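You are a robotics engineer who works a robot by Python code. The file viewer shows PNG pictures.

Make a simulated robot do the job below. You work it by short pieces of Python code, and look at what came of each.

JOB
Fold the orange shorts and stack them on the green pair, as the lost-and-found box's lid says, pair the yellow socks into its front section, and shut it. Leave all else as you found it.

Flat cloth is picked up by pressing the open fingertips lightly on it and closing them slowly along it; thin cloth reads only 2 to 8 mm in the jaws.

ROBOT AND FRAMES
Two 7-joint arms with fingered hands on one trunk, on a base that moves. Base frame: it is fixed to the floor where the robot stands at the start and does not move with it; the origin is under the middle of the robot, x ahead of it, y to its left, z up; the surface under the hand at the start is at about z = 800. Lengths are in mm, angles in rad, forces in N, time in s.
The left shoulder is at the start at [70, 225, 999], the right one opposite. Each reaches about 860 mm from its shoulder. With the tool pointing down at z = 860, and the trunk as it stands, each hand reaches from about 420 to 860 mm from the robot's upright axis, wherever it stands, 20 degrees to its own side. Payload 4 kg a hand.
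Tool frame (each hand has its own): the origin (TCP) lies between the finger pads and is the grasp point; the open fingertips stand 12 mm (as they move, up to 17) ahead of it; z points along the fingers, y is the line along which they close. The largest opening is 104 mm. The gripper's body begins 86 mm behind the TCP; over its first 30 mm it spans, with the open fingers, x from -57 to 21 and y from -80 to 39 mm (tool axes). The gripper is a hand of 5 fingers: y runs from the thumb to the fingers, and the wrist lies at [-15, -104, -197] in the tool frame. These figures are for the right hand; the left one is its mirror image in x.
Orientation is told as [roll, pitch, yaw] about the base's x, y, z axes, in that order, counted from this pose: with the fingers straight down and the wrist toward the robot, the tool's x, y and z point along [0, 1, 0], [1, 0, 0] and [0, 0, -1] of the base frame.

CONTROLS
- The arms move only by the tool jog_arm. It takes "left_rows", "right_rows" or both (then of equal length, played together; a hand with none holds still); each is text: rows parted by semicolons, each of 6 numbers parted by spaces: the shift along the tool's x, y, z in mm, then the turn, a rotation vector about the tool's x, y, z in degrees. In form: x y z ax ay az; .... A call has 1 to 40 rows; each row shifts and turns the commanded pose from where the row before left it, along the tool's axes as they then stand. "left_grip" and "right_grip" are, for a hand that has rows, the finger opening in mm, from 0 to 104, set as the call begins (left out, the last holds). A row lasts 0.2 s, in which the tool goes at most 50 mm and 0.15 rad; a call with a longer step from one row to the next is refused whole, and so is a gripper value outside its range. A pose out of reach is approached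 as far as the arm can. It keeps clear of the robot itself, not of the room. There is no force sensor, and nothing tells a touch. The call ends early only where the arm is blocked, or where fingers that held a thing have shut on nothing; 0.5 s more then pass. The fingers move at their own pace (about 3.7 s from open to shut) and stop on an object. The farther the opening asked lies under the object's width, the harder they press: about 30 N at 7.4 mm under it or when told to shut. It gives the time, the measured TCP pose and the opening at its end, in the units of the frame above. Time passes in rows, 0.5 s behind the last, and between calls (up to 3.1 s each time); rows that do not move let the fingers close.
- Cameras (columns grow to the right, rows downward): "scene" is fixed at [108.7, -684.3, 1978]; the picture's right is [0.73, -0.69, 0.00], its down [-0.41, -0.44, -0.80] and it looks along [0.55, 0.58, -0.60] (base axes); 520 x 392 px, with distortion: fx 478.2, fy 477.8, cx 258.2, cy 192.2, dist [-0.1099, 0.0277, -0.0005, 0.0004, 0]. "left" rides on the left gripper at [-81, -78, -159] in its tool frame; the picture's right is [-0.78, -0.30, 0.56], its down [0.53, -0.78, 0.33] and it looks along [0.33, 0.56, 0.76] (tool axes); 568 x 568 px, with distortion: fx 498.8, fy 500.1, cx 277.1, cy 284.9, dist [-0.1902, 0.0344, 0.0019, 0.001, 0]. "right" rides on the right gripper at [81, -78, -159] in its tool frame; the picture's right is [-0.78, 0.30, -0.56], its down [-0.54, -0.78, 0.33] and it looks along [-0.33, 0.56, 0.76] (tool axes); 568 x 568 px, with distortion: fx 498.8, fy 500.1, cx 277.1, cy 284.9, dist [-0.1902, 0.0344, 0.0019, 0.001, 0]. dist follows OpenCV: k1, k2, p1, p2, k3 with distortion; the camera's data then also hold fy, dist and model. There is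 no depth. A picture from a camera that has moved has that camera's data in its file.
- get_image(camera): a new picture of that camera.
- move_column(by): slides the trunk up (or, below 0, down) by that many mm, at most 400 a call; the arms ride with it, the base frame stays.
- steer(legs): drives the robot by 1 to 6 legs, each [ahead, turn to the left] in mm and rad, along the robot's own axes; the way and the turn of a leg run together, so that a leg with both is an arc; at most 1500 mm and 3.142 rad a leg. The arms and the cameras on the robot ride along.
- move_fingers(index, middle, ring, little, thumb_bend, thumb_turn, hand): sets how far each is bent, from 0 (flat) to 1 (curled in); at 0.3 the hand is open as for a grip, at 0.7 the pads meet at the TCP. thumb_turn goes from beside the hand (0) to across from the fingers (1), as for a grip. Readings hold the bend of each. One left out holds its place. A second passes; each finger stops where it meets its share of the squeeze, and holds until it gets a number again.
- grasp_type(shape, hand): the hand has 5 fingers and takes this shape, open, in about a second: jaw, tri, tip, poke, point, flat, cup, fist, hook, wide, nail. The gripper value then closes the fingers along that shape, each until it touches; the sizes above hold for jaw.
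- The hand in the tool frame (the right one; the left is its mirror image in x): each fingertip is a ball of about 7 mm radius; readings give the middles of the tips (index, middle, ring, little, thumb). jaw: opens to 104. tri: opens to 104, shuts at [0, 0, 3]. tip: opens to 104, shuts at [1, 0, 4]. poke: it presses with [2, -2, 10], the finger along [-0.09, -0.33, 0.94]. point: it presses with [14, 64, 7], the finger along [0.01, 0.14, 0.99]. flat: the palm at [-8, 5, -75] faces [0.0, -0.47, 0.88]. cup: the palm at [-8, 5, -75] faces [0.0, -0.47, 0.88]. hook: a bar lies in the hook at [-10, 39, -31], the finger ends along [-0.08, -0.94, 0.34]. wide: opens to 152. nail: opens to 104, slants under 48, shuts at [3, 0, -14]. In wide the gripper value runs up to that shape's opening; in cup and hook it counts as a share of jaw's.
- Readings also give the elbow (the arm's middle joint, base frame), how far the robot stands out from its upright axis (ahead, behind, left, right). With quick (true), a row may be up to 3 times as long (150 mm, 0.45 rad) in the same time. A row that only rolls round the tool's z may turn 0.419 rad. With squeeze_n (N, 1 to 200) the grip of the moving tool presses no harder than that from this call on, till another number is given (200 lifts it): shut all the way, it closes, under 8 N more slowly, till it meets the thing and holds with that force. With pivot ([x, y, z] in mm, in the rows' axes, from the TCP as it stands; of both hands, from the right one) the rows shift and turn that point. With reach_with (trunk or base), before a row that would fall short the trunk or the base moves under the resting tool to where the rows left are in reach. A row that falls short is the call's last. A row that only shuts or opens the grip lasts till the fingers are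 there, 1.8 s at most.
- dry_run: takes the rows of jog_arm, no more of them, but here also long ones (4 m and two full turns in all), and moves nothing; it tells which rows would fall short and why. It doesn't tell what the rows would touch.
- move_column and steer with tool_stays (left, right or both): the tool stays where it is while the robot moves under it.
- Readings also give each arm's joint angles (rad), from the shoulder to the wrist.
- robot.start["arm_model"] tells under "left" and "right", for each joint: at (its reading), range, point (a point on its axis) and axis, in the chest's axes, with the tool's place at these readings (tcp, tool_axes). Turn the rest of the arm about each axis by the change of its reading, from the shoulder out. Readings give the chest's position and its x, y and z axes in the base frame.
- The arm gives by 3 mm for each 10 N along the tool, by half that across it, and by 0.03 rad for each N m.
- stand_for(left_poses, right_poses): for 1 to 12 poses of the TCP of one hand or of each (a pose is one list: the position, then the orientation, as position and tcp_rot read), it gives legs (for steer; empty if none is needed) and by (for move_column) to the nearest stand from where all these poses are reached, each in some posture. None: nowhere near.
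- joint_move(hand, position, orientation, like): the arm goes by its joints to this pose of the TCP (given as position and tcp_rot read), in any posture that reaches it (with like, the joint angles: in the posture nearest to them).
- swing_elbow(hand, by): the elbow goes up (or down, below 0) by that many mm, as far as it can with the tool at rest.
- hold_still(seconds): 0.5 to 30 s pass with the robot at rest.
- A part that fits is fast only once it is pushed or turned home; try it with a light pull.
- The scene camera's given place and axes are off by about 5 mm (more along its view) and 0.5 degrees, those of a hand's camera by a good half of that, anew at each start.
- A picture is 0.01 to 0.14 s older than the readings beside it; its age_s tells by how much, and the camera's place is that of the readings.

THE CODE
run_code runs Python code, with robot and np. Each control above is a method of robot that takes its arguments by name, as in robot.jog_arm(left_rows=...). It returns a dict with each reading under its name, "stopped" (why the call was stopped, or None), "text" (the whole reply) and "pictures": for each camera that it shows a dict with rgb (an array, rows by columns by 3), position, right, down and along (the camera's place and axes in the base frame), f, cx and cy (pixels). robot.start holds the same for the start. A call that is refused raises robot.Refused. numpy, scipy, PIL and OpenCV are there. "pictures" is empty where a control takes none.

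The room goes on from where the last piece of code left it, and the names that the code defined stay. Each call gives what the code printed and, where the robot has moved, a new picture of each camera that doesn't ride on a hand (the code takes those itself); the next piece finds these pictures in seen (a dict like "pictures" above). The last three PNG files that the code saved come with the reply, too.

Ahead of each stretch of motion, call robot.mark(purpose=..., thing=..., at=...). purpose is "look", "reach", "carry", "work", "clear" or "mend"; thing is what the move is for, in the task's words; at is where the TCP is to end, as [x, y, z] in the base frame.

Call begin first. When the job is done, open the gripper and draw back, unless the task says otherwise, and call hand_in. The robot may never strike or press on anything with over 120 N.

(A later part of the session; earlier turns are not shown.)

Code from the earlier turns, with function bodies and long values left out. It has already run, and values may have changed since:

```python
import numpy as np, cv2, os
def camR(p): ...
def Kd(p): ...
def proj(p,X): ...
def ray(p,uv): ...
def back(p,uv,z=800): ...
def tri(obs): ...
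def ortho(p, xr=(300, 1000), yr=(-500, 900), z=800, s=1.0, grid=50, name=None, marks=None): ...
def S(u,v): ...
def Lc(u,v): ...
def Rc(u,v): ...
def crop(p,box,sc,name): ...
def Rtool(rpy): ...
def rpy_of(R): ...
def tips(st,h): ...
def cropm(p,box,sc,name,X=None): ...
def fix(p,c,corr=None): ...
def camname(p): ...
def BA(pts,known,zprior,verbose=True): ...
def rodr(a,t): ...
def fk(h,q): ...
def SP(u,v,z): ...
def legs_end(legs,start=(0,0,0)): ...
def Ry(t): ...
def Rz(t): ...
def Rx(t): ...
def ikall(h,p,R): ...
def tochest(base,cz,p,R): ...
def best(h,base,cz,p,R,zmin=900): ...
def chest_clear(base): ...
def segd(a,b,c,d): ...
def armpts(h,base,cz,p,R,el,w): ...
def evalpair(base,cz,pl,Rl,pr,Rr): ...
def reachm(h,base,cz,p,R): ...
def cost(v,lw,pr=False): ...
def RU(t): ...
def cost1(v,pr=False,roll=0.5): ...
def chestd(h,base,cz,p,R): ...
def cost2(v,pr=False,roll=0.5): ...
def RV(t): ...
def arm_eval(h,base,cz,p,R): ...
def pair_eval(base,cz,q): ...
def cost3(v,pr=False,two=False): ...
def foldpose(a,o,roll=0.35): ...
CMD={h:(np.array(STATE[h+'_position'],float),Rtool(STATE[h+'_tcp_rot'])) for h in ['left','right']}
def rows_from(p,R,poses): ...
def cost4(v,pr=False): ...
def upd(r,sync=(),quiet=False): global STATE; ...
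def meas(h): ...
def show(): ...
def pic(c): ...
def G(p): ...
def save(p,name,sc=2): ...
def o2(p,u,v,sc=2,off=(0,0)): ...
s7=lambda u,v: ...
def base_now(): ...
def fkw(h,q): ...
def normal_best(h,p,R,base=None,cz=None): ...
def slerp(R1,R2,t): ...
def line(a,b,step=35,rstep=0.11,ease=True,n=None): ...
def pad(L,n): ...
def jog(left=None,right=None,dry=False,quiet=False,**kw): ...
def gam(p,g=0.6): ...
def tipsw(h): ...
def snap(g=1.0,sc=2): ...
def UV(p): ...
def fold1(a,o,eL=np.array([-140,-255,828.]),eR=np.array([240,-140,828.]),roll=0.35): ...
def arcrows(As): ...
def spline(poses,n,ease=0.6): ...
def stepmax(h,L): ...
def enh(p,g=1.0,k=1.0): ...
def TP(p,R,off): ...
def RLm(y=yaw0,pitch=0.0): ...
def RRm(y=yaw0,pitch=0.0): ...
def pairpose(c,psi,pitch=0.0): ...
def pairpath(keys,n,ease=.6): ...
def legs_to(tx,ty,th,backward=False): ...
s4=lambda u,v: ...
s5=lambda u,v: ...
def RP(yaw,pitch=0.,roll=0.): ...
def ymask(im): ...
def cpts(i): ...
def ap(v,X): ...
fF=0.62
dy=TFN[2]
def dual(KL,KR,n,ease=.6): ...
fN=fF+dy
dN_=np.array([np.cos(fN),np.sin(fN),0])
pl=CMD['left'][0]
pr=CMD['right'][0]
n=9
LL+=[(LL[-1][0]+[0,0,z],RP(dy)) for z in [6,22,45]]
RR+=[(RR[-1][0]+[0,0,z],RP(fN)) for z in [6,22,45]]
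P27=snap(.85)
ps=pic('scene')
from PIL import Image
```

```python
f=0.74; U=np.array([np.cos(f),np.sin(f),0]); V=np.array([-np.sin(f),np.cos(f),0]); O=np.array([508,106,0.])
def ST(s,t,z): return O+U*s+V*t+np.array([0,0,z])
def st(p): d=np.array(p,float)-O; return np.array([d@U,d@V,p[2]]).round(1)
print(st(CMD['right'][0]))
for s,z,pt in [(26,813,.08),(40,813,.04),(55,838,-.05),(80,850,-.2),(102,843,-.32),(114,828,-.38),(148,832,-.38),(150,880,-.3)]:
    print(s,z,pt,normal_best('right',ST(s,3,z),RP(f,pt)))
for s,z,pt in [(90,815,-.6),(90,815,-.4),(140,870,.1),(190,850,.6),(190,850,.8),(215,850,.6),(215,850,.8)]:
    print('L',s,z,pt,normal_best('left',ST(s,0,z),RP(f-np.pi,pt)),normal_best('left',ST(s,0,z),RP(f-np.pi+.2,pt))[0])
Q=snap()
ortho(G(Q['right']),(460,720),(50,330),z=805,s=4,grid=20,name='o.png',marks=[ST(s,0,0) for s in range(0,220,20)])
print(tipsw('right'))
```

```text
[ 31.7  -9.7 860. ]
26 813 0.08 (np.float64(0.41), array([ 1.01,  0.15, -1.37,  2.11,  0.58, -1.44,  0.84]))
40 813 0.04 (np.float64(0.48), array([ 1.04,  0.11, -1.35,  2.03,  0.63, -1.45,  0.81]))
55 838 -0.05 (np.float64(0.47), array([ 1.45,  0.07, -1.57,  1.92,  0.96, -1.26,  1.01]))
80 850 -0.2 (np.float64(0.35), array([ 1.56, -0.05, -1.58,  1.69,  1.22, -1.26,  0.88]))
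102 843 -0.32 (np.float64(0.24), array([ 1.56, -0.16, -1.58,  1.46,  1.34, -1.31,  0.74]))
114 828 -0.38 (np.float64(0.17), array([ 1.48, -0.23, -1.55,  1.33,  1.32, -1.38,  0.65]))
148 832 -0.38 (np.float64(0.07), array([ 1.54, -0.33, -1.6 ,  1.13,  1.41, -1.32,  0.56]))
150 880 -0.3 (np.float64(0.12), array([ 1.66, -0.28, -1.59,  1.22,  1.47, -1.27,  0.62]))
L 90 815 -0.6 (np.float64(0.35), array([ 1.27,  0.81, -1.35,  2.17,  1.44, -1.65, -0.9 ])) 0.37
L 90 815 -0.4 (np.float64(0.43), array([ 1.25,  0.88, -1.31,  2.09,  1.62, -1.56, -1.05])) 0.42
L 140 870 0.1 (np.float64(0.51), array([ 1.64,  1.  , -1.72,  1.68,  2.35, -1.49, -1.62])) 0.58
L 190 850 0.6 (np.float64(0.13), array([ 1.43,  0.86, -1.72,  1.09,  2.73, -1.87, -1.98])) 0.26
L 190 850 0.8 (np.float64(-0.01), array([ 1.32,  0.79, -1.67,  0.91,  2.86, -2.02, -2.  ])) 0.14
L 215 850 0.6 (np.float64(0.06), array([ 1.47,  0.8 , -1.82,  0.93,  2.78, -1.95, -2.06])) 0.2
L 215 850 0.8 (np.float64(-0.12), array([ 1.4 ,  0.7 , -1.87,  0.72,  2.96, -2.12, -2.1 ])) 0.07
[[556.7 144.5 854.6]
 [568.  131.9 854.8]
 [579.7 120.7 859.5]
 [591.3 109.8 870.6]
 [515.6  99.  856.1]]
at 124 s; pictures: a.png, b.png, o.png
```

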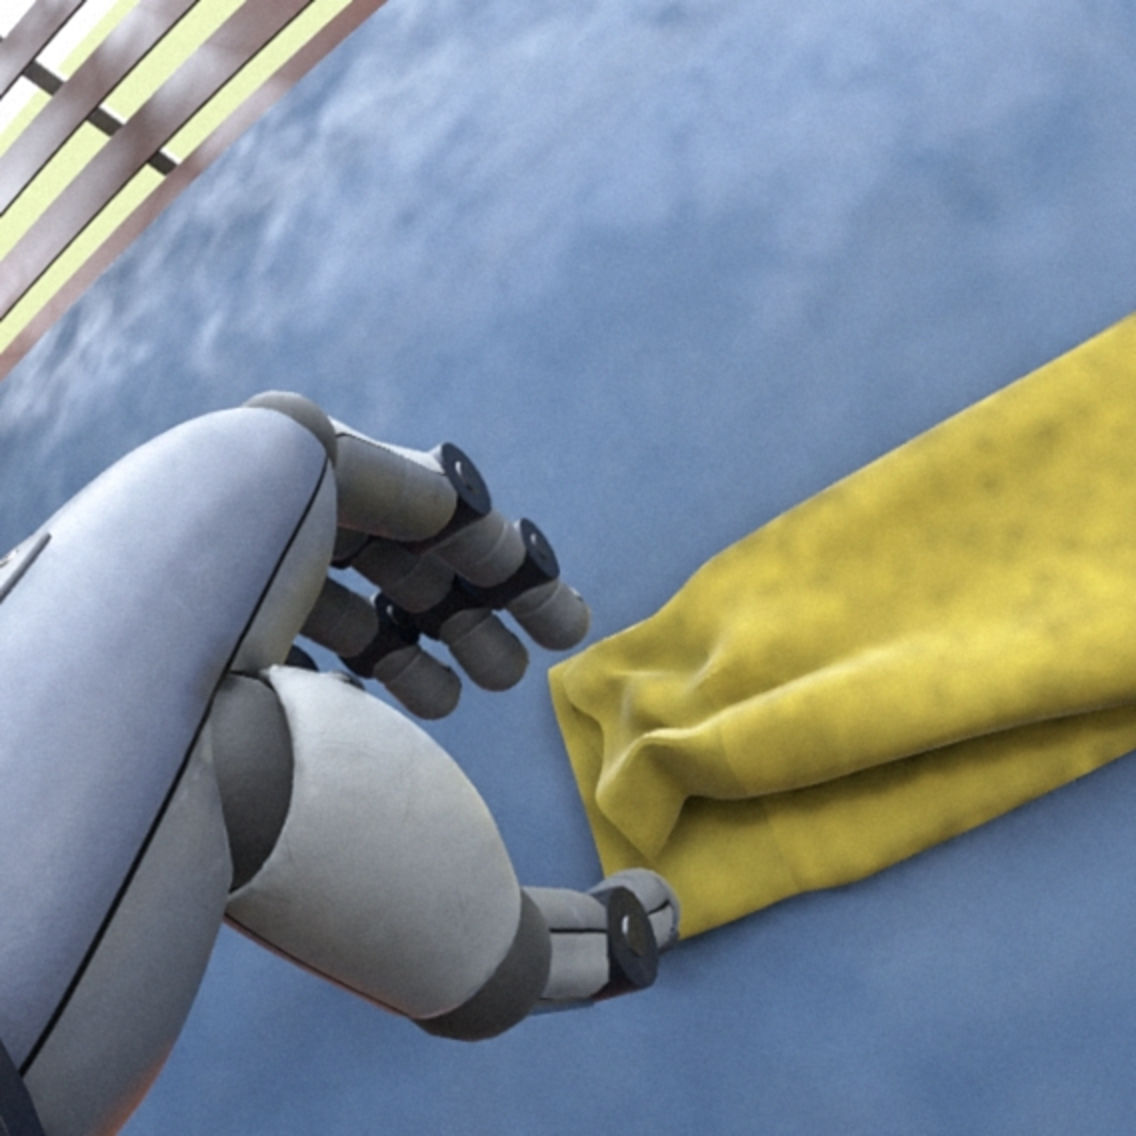

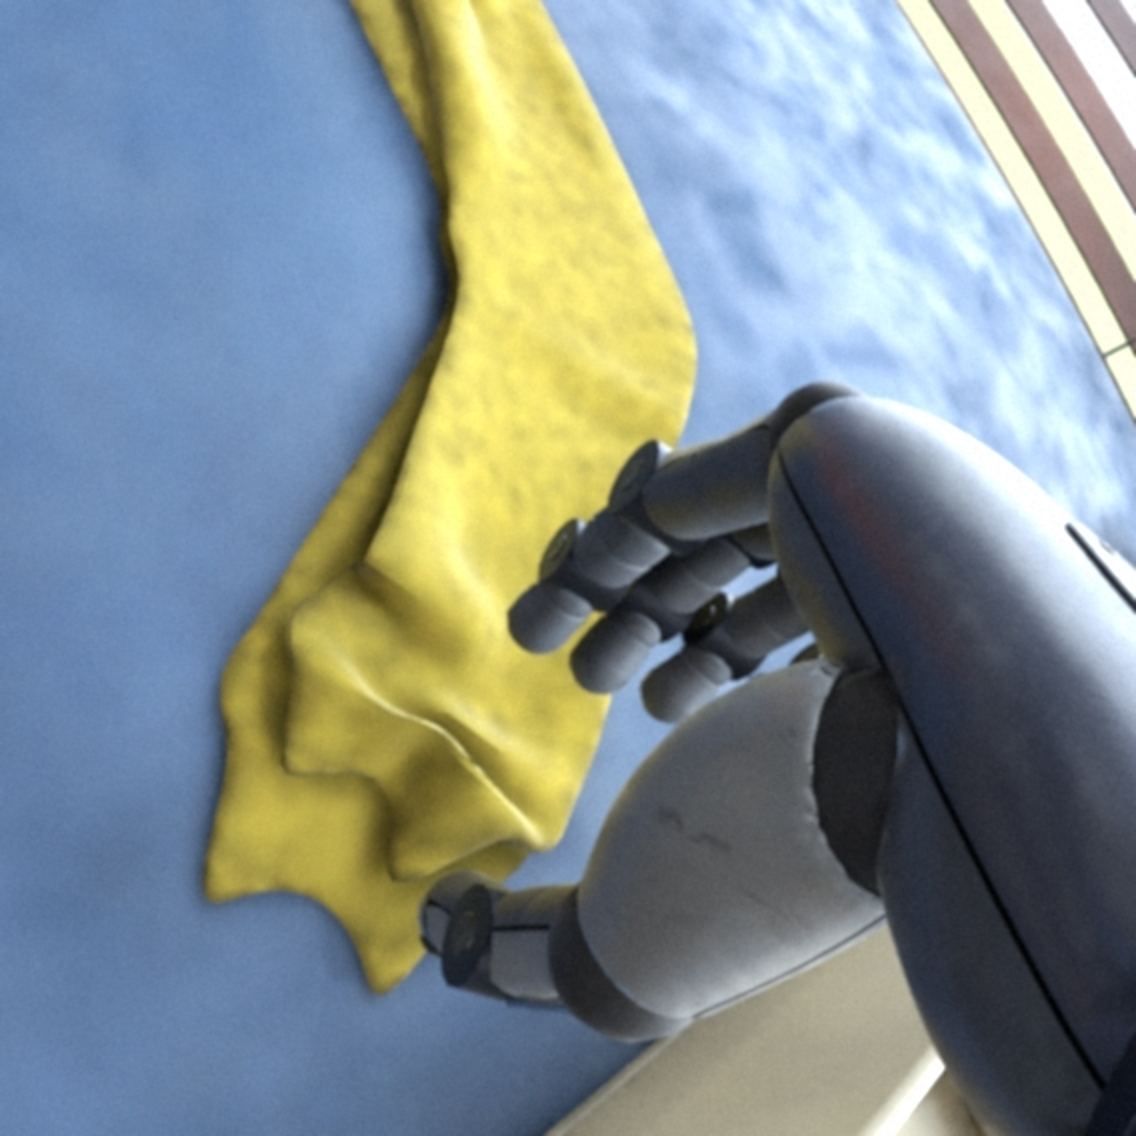

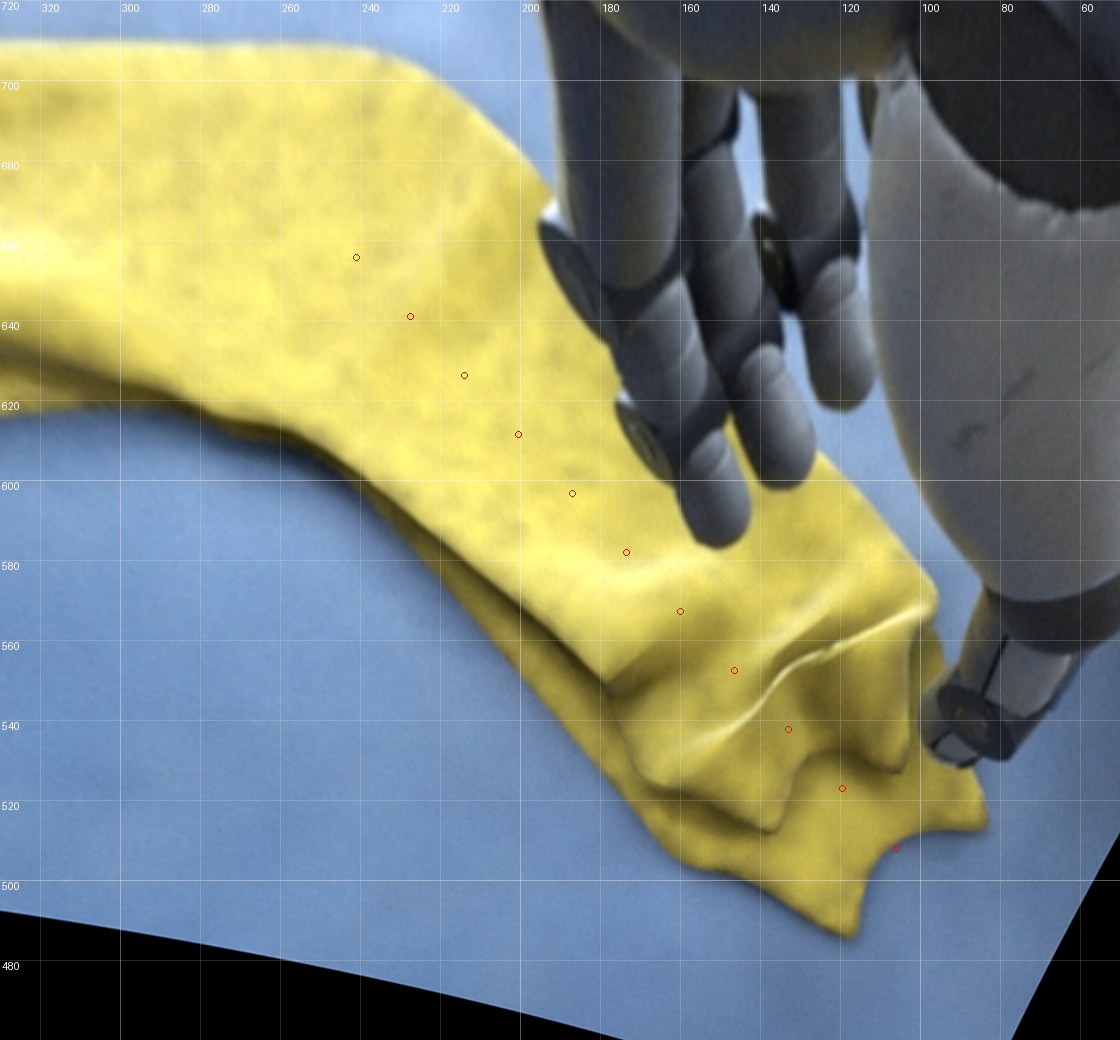

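```python
robot.mark(purpose='reach',thing='toes of the yellow socks',at=list(ST(31,2,812)))
P0=(ST(31,2,811.5),RP(f,.06))
L=spline([CMD['right'],(ST(34,1,835),RP(f,.05)),(ST(32,2,819),RP(f,.06)),P0],6)
jog(right=L,right_grip=38)
print([st(t) for t in tipsw('right')])
L=line(P0,(ST(45,2,812),RP(f,.04)),n=7,ease=False)
jog(right=pad(L,9),right_grip=0)
print([st(t) for t in tipsw('right')])
Q=snap()
```

```text
t 126.1 base [150.6, 53.6, -0.171] chest [147.5, 52.7, 1072.2] out [490.0, 270.0, 620.0, 320.0]
  left [648.7 417.1 861.1] [ 0.    -0.002  0.12 ] gap 48.2 err [-0.7  0.3  0.8] 0.004 q [ 1.77  1.72 -1.8   2.2   1.04 -1.12  0.89]
  right [530.1 128.3 813.6] [ 0.    -0.059  0.742] gap 38.7 err [ 0.6 -0.1  2.1] 0.002 q [ 1.41  0.16 -1.67  2.07  0.74 -1.19  1.14]
EXTRA ["right joints allow a turn about the tool's z of: [1.745, -2.967]"]
[array([ 57.3,   7.9, 811.8]), array([ 57.7,  -9.8, 811.6]), array([ 58.8, -25.4, 815.4]), array([ 59.3, -41.1, 827.6]), array([  4.7,   0.4, 808.3])]
t 128.3 base [150.6, 53.6, -0.171] chest [147.5, 52.7, 1072.0] out [490.0, 270.0, 620.0, 310.0]
  left [648.6 417.1 861.1] [ 0.    -0.002  0.12 ] gap 48.2 err [-0.8  0.3  0.8] 0.004 q [ 1.77  1.72 -1.8   2.2   1.04 -1.12  0.89]
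  right [539.9 138.4 814.3] [-0.004 -0.045  0.745] gap 0.0 err [0.  0.6 2.3] 0.008 q [ 1.43  0.12 -1.67  2.01  0.78 -1.18  1.12]
EXTRA ["right joints allow a turn about the tool's z of: [1.571, -2.618]"]
[array([ 49.7,   8.1, 810.8]), array([ 49.6,  -8.2, 810.3]), array([ 45.6, -24.5, 813.8]), array([ 46.6, -41.2, 826.2]), array([ 35. ,   1.9, 809.9])]
at 128 s; pictures: scene, a.png, b.png
```

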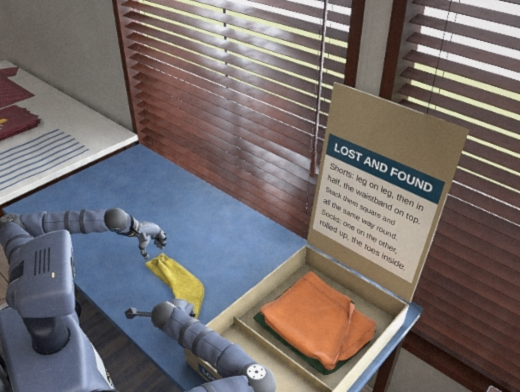

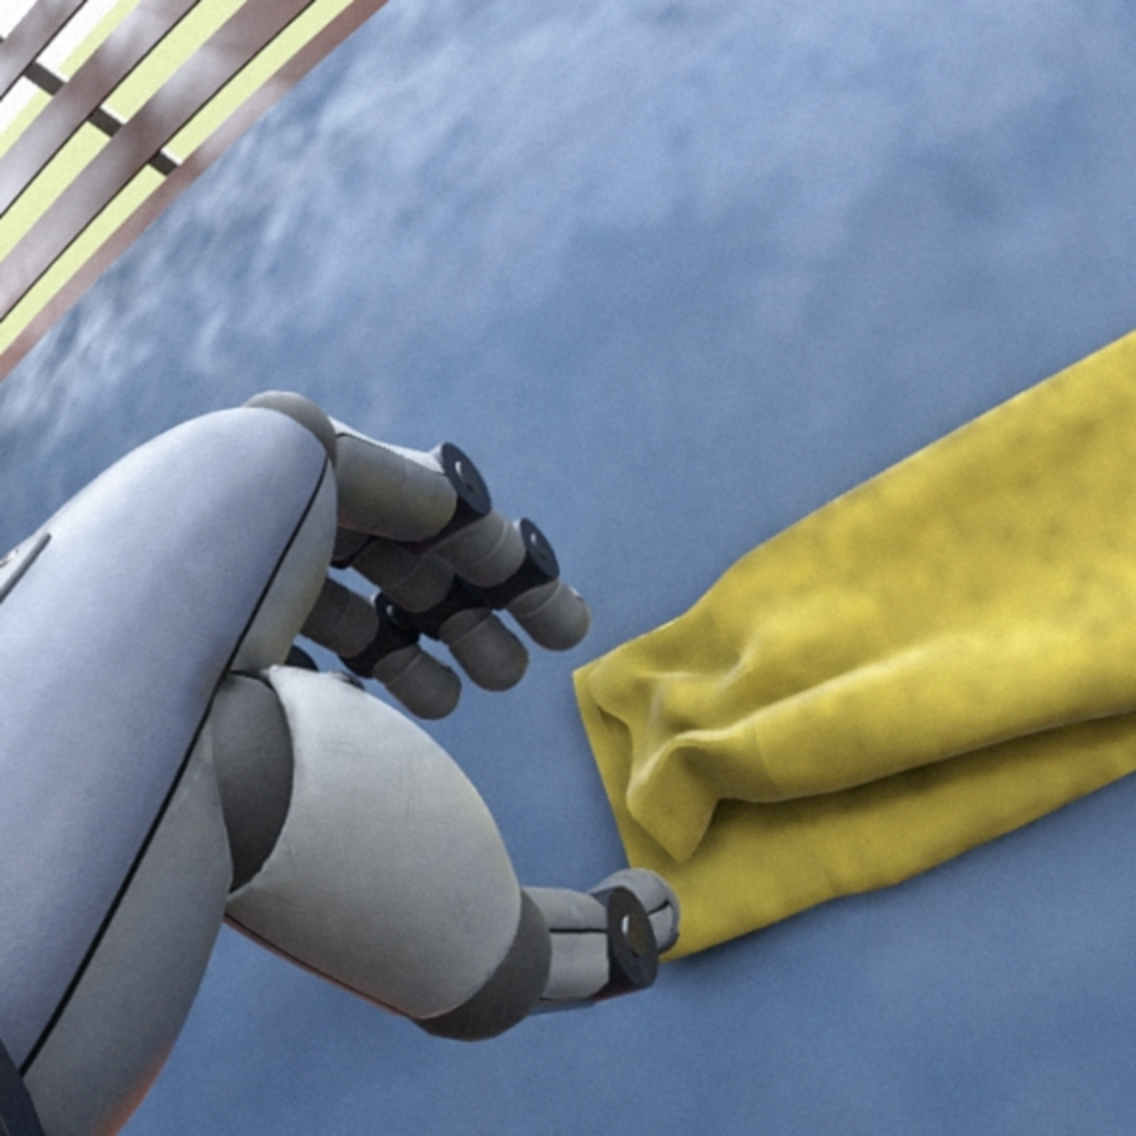

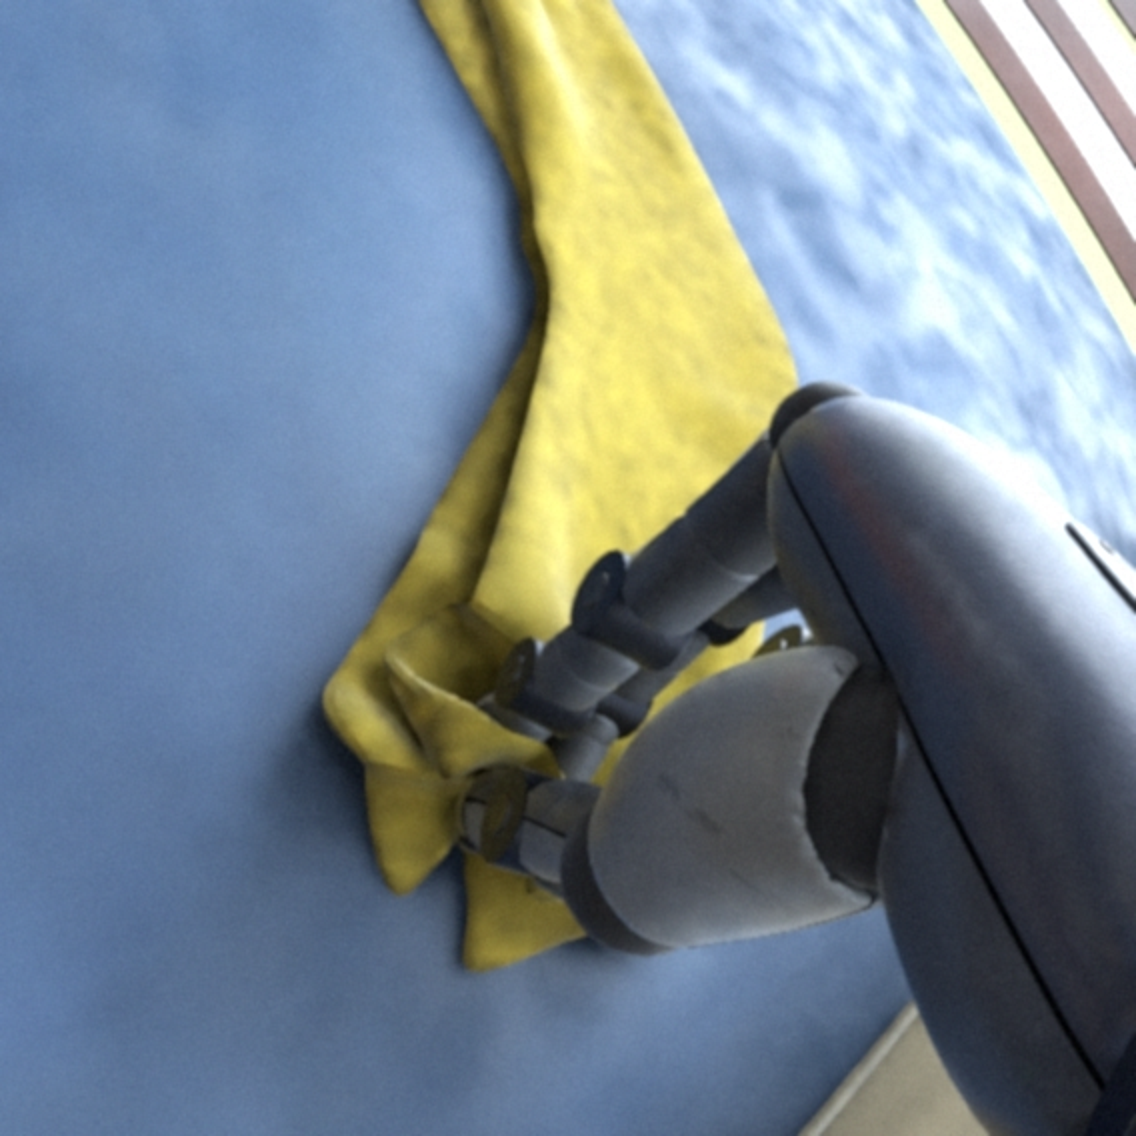

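```python
robot.mark(purpose='work',thing='yellow socks: roll from the toes',at=list(ST(118,2,830)))
K=[CMD['right'],(ST(51,2,838),RP(f,-.02)),(ST(76,2,854),RP(f,-.17)),(ST(104,2,848),RP(f,-.32)),(ST(118,2,830),RP(f,-.40))]
L=spline(K,11); print(stepmax('right',L))
jog(right=L)
Q=snap()
```

```text
(12, np.float64(0.056))
t 131.0 base [150.6, 53.6, -0.171] chest [148.0, 53.1, 1071.9] out [500.0, 270.0, 620.0, 310.0]
  left [649.  417.4 860.7] [ 0.    -0.002  0.12 ] gap 48.2 err [-0.4  0.6  0.4] 0.004 q [ 1.77  1.72 -1.8   2.2   1.04 -1.12  0.89]
  right [594.  187.  829.2] [-0.005  0.398  0.742] gap 0.0 err [ 0.2 -0.  -0.8] 0.006 q [ 1.52 -0.25 -1.58  1.28  1.38 -1.36  0.63]
EXTRA ["right joints allow a turn about the tool's z of: [0.349, -0.873]"]
at 131 s; pictures: scene, a.png, b.png
```

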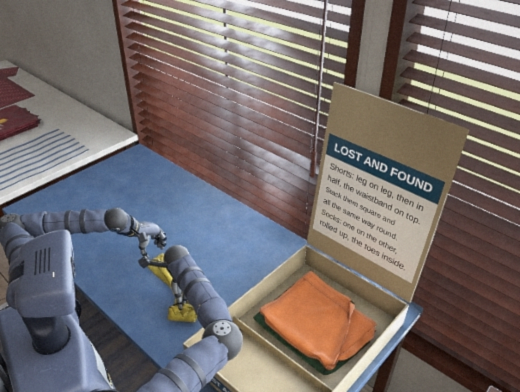

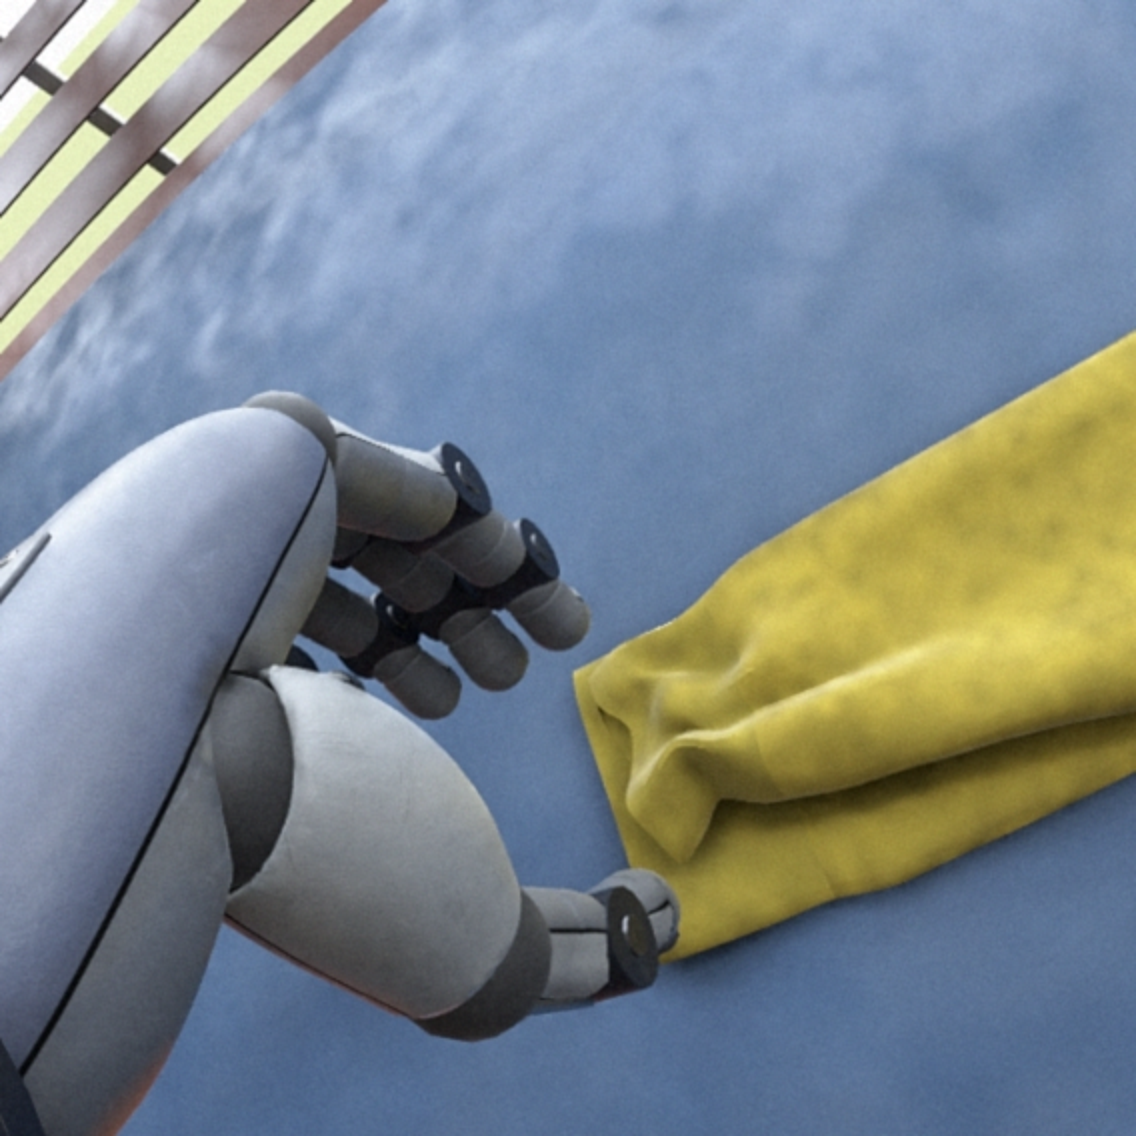

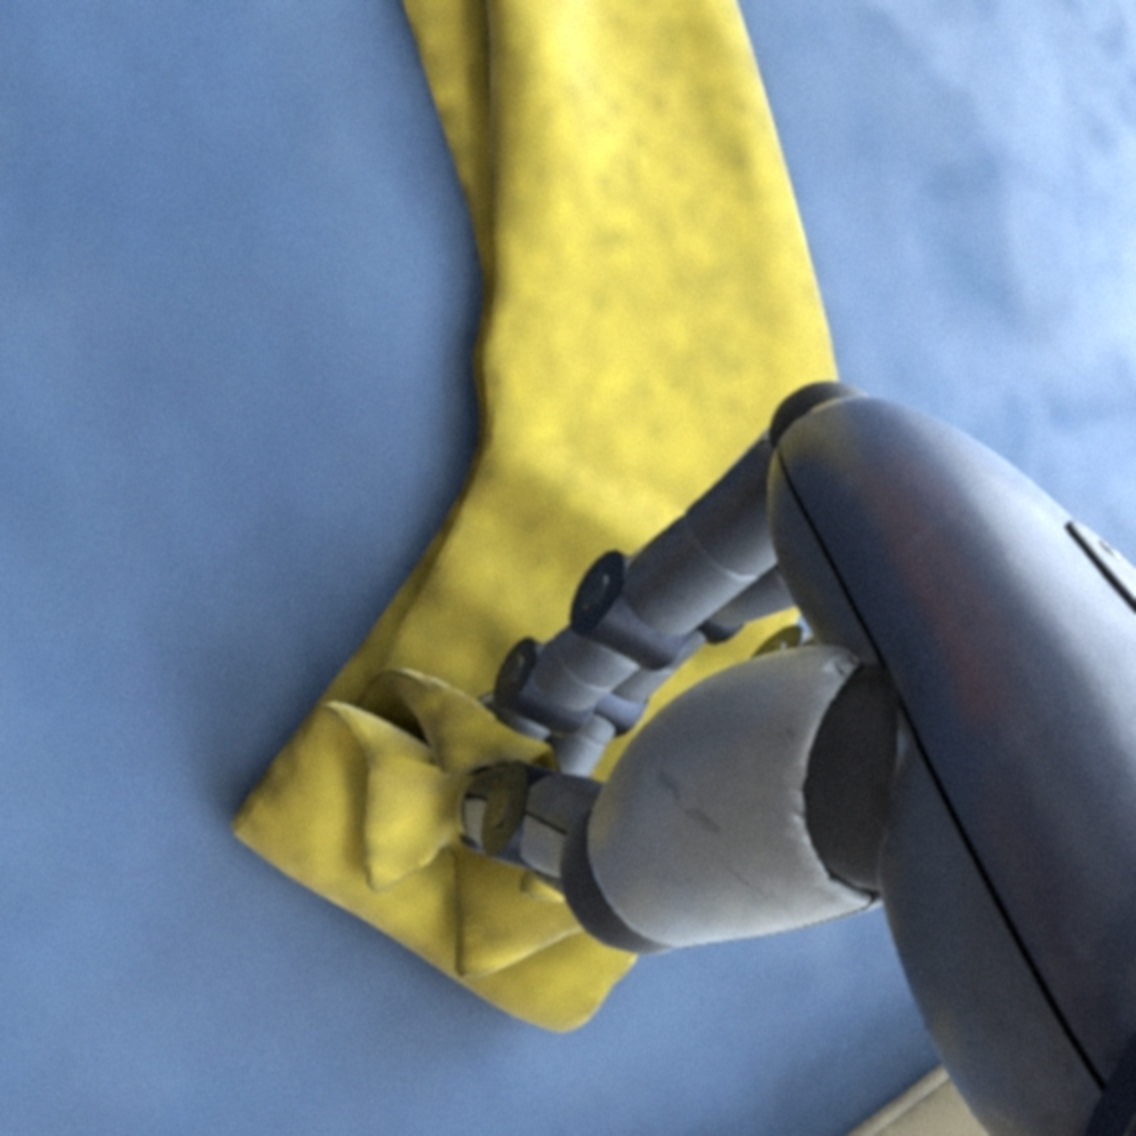

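```python
p=G(Q['right'])
def bs(p,uvs,z): return [st(x) for x in back(p,np.array(uvs)/2-.25,z)]
print('fold',bs(p,[(236,830),(400,945),(565,1030)],808))
print('horns',bs(p,[(378,888),(465,975)],822))
print('ridge ends',bs(p,[(330,703),(400,670)],828))
print('inner',bs(p,[(482,450),(478,350)],804))
ortho(p,(500,740),(70,350),z=808,s=4,grid=20,name='o.png',marks=[ST(s,0,0) for s in range(0,220,20)])
print([st(t) for t in tipsw('right')])
```

```text
fold [array([ 76.6,  39.7, 808. ]), array([ 71.4,  -2.2, 808. ]), array([ 70.2, -47.4, 808. ])]
horns [array([ 81.7,  13.6, 822. ]), array([ 74.3, -11.5, 822. ])]
ridge ends [array([107.1,  41.3, 828. ]), array([118.6,  33.4, 828. ])]
inner [array([168.5,  36.6, 804. ]), array([186.1,  49.1, 804. ])]
[array([120.5,   7.5, 824.1]), array([119.4,  -6.6, 824.7]), array([117.9, -25.1, 828.8]), array([124.2, -41.8, 839.6]), array([106.8,   1.3, 829.7])]
at 131 s; pictures: o.png
```

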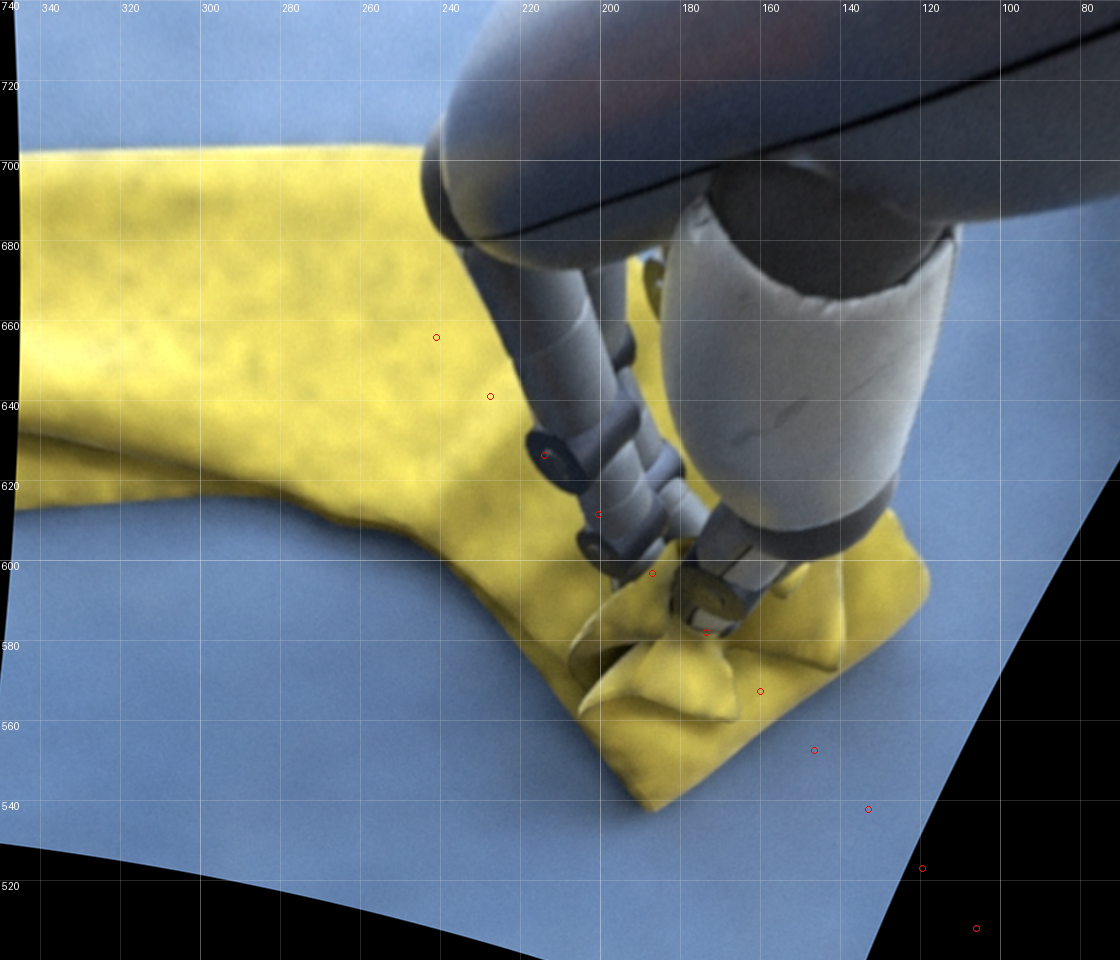

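```python
b,cz=base_now(); print(b,cz)
for P_ in [(400,-200,1000),(400,-260,1000),(420,-300,1000),(380,-330,1000),(340,-380,1000),(430,-200,1050)]:
    print(P_,[(yw,normal_best('right',np.array(P_,float),RP(yw,0.))[0]) for yw in (-.5,0,.4,.74,1.1)])
# lid geometry
th=np.radians(4.4); ex=np.array([np.cos(th),np.sin(th),0]); ey=np.array([-np.sin(th),np.cos(th),0]); ez=np.array([0,0,1.])
HL=np.array([1028,68,889.])
def lidpose(a,r,inn=18,yawin=0.):
    # a = opening angle from shut; r = distance from hinge along lid
    d=-ex*np.cos(a)+ez*np.sin(a); n=ex*np.sin(a)+ez*np.cos(a)   # n = outer normal
    z=-ey*np.cos(yawin)-d*np.sin(yawin); y=n; x=np.cross(y,z)
    return HL+d*r-ey*inn, np.c_[x,y,z]
for bb,czz in [(b,cz),(b,cz+100),((220,40,-.175),cz),((220,40,-.175),cz+100),((215,120,-.175),cz)]:
    print(bb,czz)
    for r in (250,330,400,470):
        print('  r',r,[normal_best('left',*lidpose(np.radians(a),r),base=np.array(bb,float),cz=czz)[0] for a in (96,80,60,40,20,5)])
```

```text
[148.          53.1         -0.17478226] 1071.9
(400, -200, 1000) [(-0.5, np.float64(-0.2)), (0, np.float64(-0.2)), (0.4, np.float64(-0.13)), (0.74, np.float64(-0.04)), (1.1, np.float64(0.07))]
(400, -260, 1000) [(-0.5, np.float64(-0.18)), (0, np.float64(-0.13)), (0.4, np.float64(-0.04)), (0.74, np.float64(0.07)), (1.1, np.float64(0.18))]
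(420, -300, 1000) [(-0.5, np.float64(-0.1)), (0, np.float64(-0.02)), (0.4, np.float64(0.09)), (0.74, np.float64(0.2)), (1.1, np.float64(0.32))]
(380, -330, 1000) [(-0.5, np.float64(-0.13)), (0, np.float64(-0.03)), (0.4, np.float64(0.09)), (0.74, np.float64(0.2)), (1.1, np.float64(0.31))]
(340, -380, 1000) [(-0.5, np.float64(-0.07)), (0, np.float64(0.06)), (0.4, np.float64(0.19)), (0.74, np.float64(0.3)), (1.1, np.float64(0.4))]
(430, -200, 1050) [(-0.5, np.float64(-0.01)), (0, np.float64(-0.02)), (0.4, np.float64(0.05)), (0.74, np.float64(0.13)), (1.1, np.float64(0.23))]
[148.          53.1         -0.17478226] 1071.9
  r 250 [-1, np.float64(0.65), np.float64(0.8), np.float64(0.87), np.float64(0.76), np.float64(0.62)]
  r 330 [-1, np.float64(0.7), np.float64(0.96), np.float64(0.83), np.float64(0.64), np.float64(0.46)]
  r 400 [-1, np.float64(0.65), np.float64(0.98), np.float64(0.59), np.float64(0.56), np.float64(0.37)]
  r 470 [-1, np.float64(0.49), np.float64(0.9), np.float64(0.39), np.float64(0.31), np.float64(0.25)]
[148.          53.1         -0.17478226] 1171.9
  r 250 [-1, np.float64(0.61), np.float64(0.81), np.float64(0.83), np.float64(0.69), np.float64(0.39)]
  r 330 [-1, np.float64(0.79), np.float64(0.92), np.float64(0.83), np.float64(0.58), np.float64(0.45)]
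  r 400 [-1, np.float64(0.85), np.float64(0.93), np.float64(0.66), np.float64(0.5), np.float64(0.34)]
  r 470 [-1, np.float64(0.84), np.float64(0.79), np.float64(0.42), np.float64(0.42), np.float64(0.24)]
(220, 40, -0.175) 1071.9
  r 250 [np.float64(0.71), np.float64(1.0), np.float64(0.94), np.float64(0.82), np.float64(0.64), np.float64(0.5)]
  r 330 [np.float64(0.44), np.float64(1.06), np.float64(0.76), np.float64(0.53), np.float64(0.55), np.float64(0.37)]
  r 400 [-1, np.float64(1.07), np.float64(0.66), np.float64(0.32), np.float64(0.32), np.float64(0.31)]
  r 470 [-1, np.float64(1.03), np.float64(0.61), np.float64(0.13), np.float64(0.08), np.float64(0.12)]
(220, 40, -0.175) 1171.9
  r 250 [np.float64(0.73), np.float64(0.93), np.float64(0.93), np.float64(0.83), np.float64(0.6), np.float64(0.48)]
  r 330 [np.float64(0.64), np.float64(1.05), np.float64(0.78), np.float64(0.64), np.float64(0.51), np.float64(0.33)]
  r 400 [np.float64(0.41), np.float64(1.1), np.float64(0.61), np.float64(0.39), np.float64(0.41), np.float64(0.26)]
  r 470 [-1, np.float64(1.12), np.float64(0.5), np.float64(0.16), np.float64(0.29), np.float64(0.16)]
(215, 120, -0.175) 1071.9
  r 250 [np.float64(0.58), np.float64(0.91), np.float64(0.95), np.float64(0.77), np.float64(0.59), np.float64(0.46)]
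  r 330 [-1, np.float64(0.96), np.float64(0.83), np.float64(0.39), np.float64(0.4), np.float64(0.29)]
  r 400 [-1, np.float64(0.94), np.float64(0.73), np.float64(0.4), np.float64(0.03), np.float64(0.05)]
  r 470 [-1, np.float64(0.89), np.float64(0.68), np.float64(0.22), np.float64(0.12), np.float64(0.18)]
at 131 s; pictures: none, as the robot has not moved
```

```python
YL=f-np.pi+0.06
KL=[CMD['left'],(np.array([640,400,900.]),RP(-.6,-.05)),(np.array([610,320,925.]),RP(-1.5,-.15)),(ST(95,8,900),RP(YL+.1,-.3)),(ST(78,-2,862),RP(YL,-.4))]
LL=spline(KL,28,ease=.4); print(stepmax('left',LL))
R1=line(CMD['right'],(ST(138,2,830),RP(f,-.38)),n=5,ease=False)+line((ST(138,2,830),RP(f,-.38)),(ST(140,0,885),RP(f,-.25)),n=4)
KR=[R1[-1],(np.array([590,130,960.]),RP(f,-.1)),(np.array([480,-130,985.]),RP(f,0)),(np.array([350,-370,975.]),RP(f,0))]
R2=spline(KR,19,ease=.5)
print(stepmax('right',R1+R2))
r=jog(left=LL,right=R1+R2,dry=True)
for i in range(0,28,2): print(i,LL[i][0].round(),(R1+R2)[i][0].round(),round(np.linalg.norm(LL[i][0]-(R1+R2)[i][0])))
```

```text
(22, np.float64(0.109))
(46, np.float64(0.045))
every row is in reach
0 [649. 417. 864.] [597. 190. 830.] 235
2 [648. 415. 873.] [603. 195. 830.] 229
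4 [646. 412. 883.] [609. 201. 830.] 221
6 [643. 406. 892.] [610. 200. 858.] 212
8 [640. 400. 900.] [611. 200. 885.] 202
10 [635. 389. 908.] [604. 172. 926.] 219
12 [628. 371. 916.] [589. 128. 960.] 250
14 [620. 349. 922.] [566.  65. 972.] 294
16 [611. 324. 925.] [533. -13. 980.] 351
18 [602. 293. 924.] [496. -97. 985.] 409
20 [592. 252. 919.] [ 458. -174.  985.] 452
22 [582. 213. 912.] [ 422. -245.  984.] 490
24 [575. 182. 903.] [ 388. -306.  981.] 528
26 [569. 164. 880.] [ 360. -353.  977.] 565
at 131 s; pictures: scene
```

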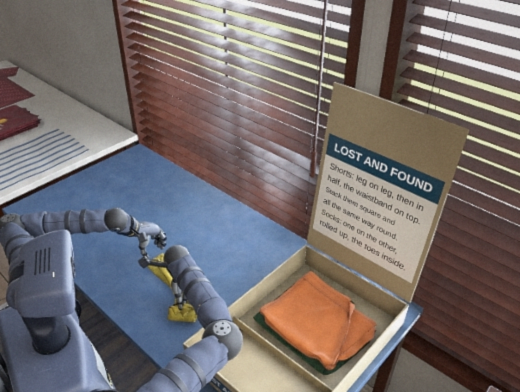

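```python
robot.mark(purpose='clear',thing='toes of the yellow socks',at=list(R1[-1][0]))
jog(left=LL[:9],right=R1,right_grip=26,left_grip=30)
Qa=snap()
```

```text
t 133.4 base [150.6, 53.6, -0.171] chest [148.0, 52.7, 1072.2] out [510.0, 270.0, 620.0, 310.0]
  left [639.9 399.3 901.7] [ 0.005  0.047 -0.611] gap 31.7 err [ 0.1 -0.3  1.3] 0.006 q [ 1.87  1.71 -1.73  2.02  1.66 -1.11 -0.14]
  right [612.  200.9 885.2] [-0.002  0.248  0.74 ] gap 26.8 err [0.6 0.5 0.2] 0.003 q [ 1.61 -0.22 -1.51  1.34  1.35 -1.31  0.67]
EXTRA ["left joints allow a turn about the tool's z of: [2.967, -2.967]", "right joints allow a turn about the tool's z of: [0.524, -1.047]"]
at 133 s; pictures: scene, a.png, b.png
```

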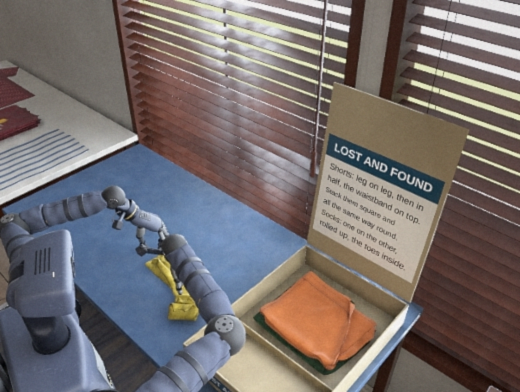

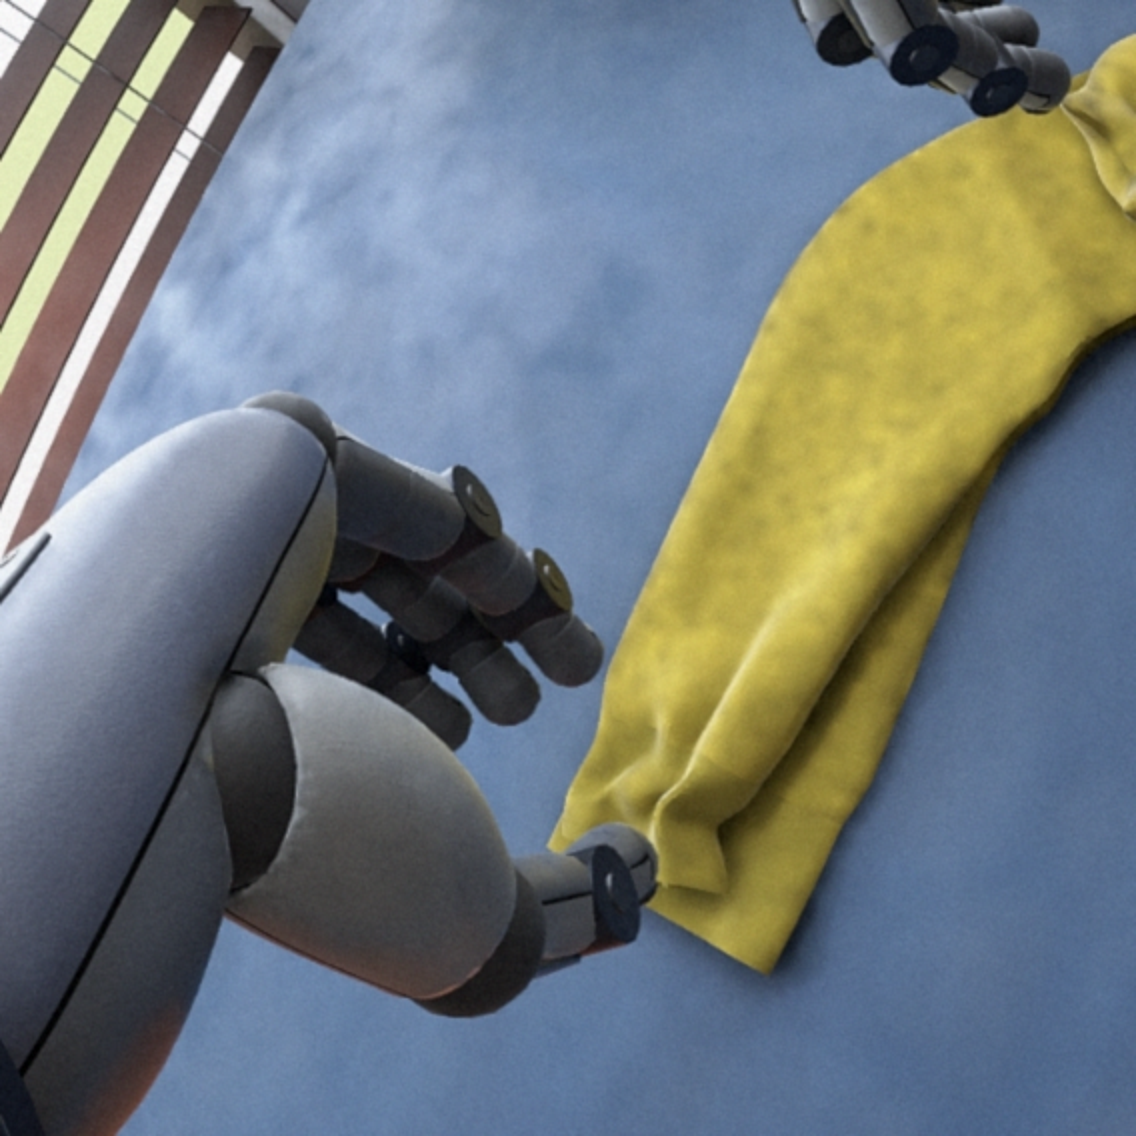

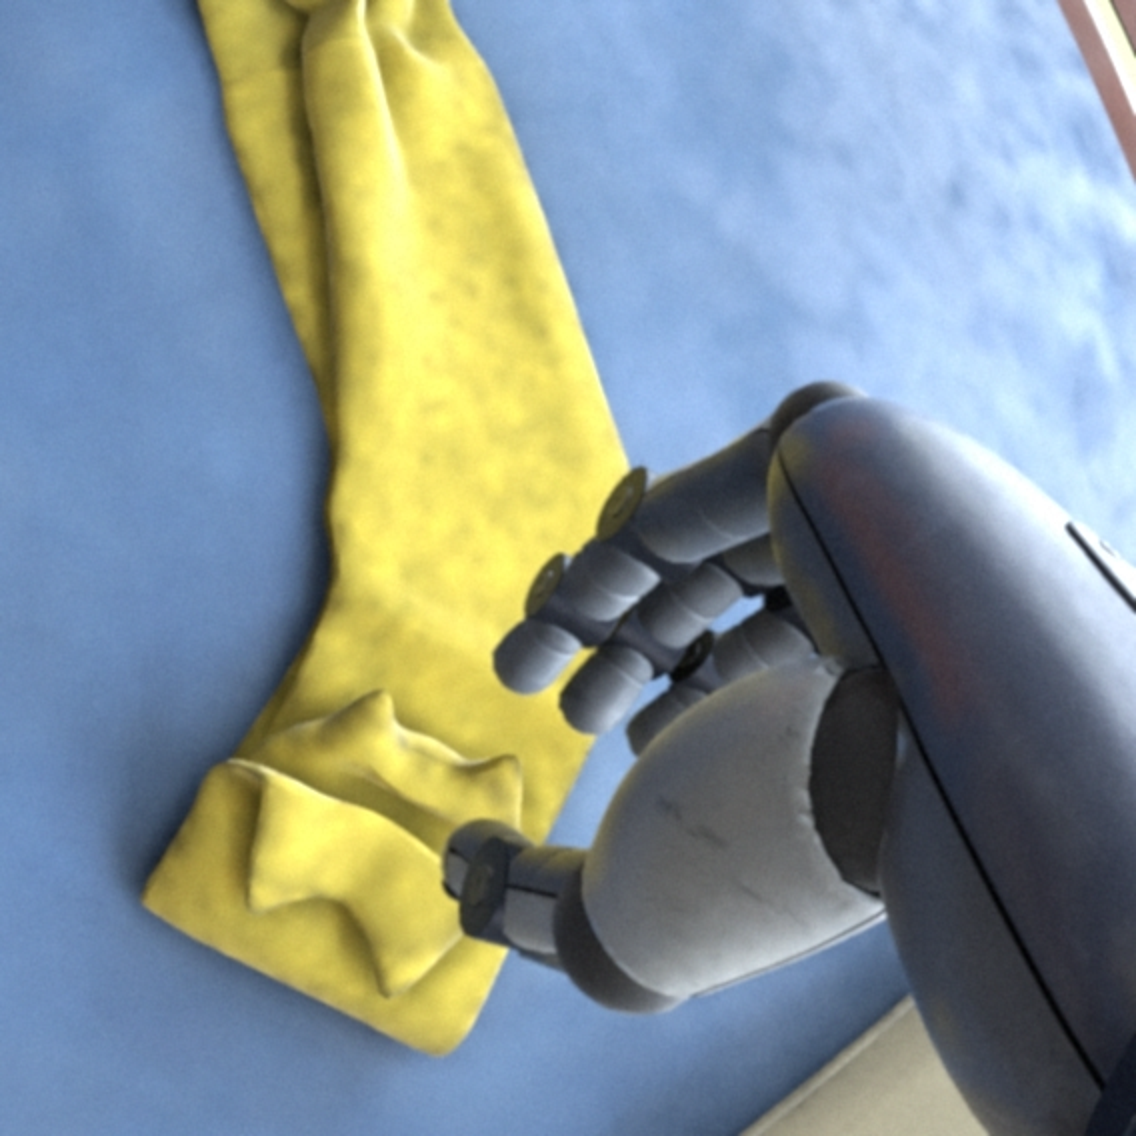

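```python
p=G(Qa['right']); pl=G(Qa['left'])
print('fold',bs(p,[(145,902),(290,985),(440,1053)],808))
print('bottom horns',bs(p,[(255,908),(388,993)],818),'notch',bs(p,[(335,897)],820))
print('bottom ridge',bs(p,[(228,762),(270,775),(340,803),(420,840)],825))
print('top horns',bs(p,[(383,692),(517,757)],820),bs(p,[(440,745)],818))
ortho(p,(500,740),(70,450),z=808,s=3,grid=20,name='o.png',marks=[ST(s,0,0) for s in range(0,220,20)])
ps=G(pic('scene')); cropm(ps,(140,240,230,335),10,'s.png',[ST(75,40,808),ST(72,-46,808),ST(140,18,820),ST(140,-22,820)])
```

```text
fold [array([ 77.9,  38.7, 808. ]), array([ 75.5,  -2.7, 808. ]), array([ 75.5, -48.1, 808. ])]
bottom horns [array([ 89.1,  17. , 818. ]), array([ 84.9, -22.9, 818. ])] notch [array([100. ,   1.4, 820. ])]
bottom ridge [array([115.4,  40.6, 825. ]), array([117.5,  30.7, 825. ]), array([119.8,  12.8, 825. ]), array([121.2,  -9.4, 825. ])]
top horns [array([148.6,  15.1, 820. ]), array([152.1, -25. , 820. ])] [array([144.9,  -5.2, 818. ])]
at 133 s; pictures: o.png, s.png
```

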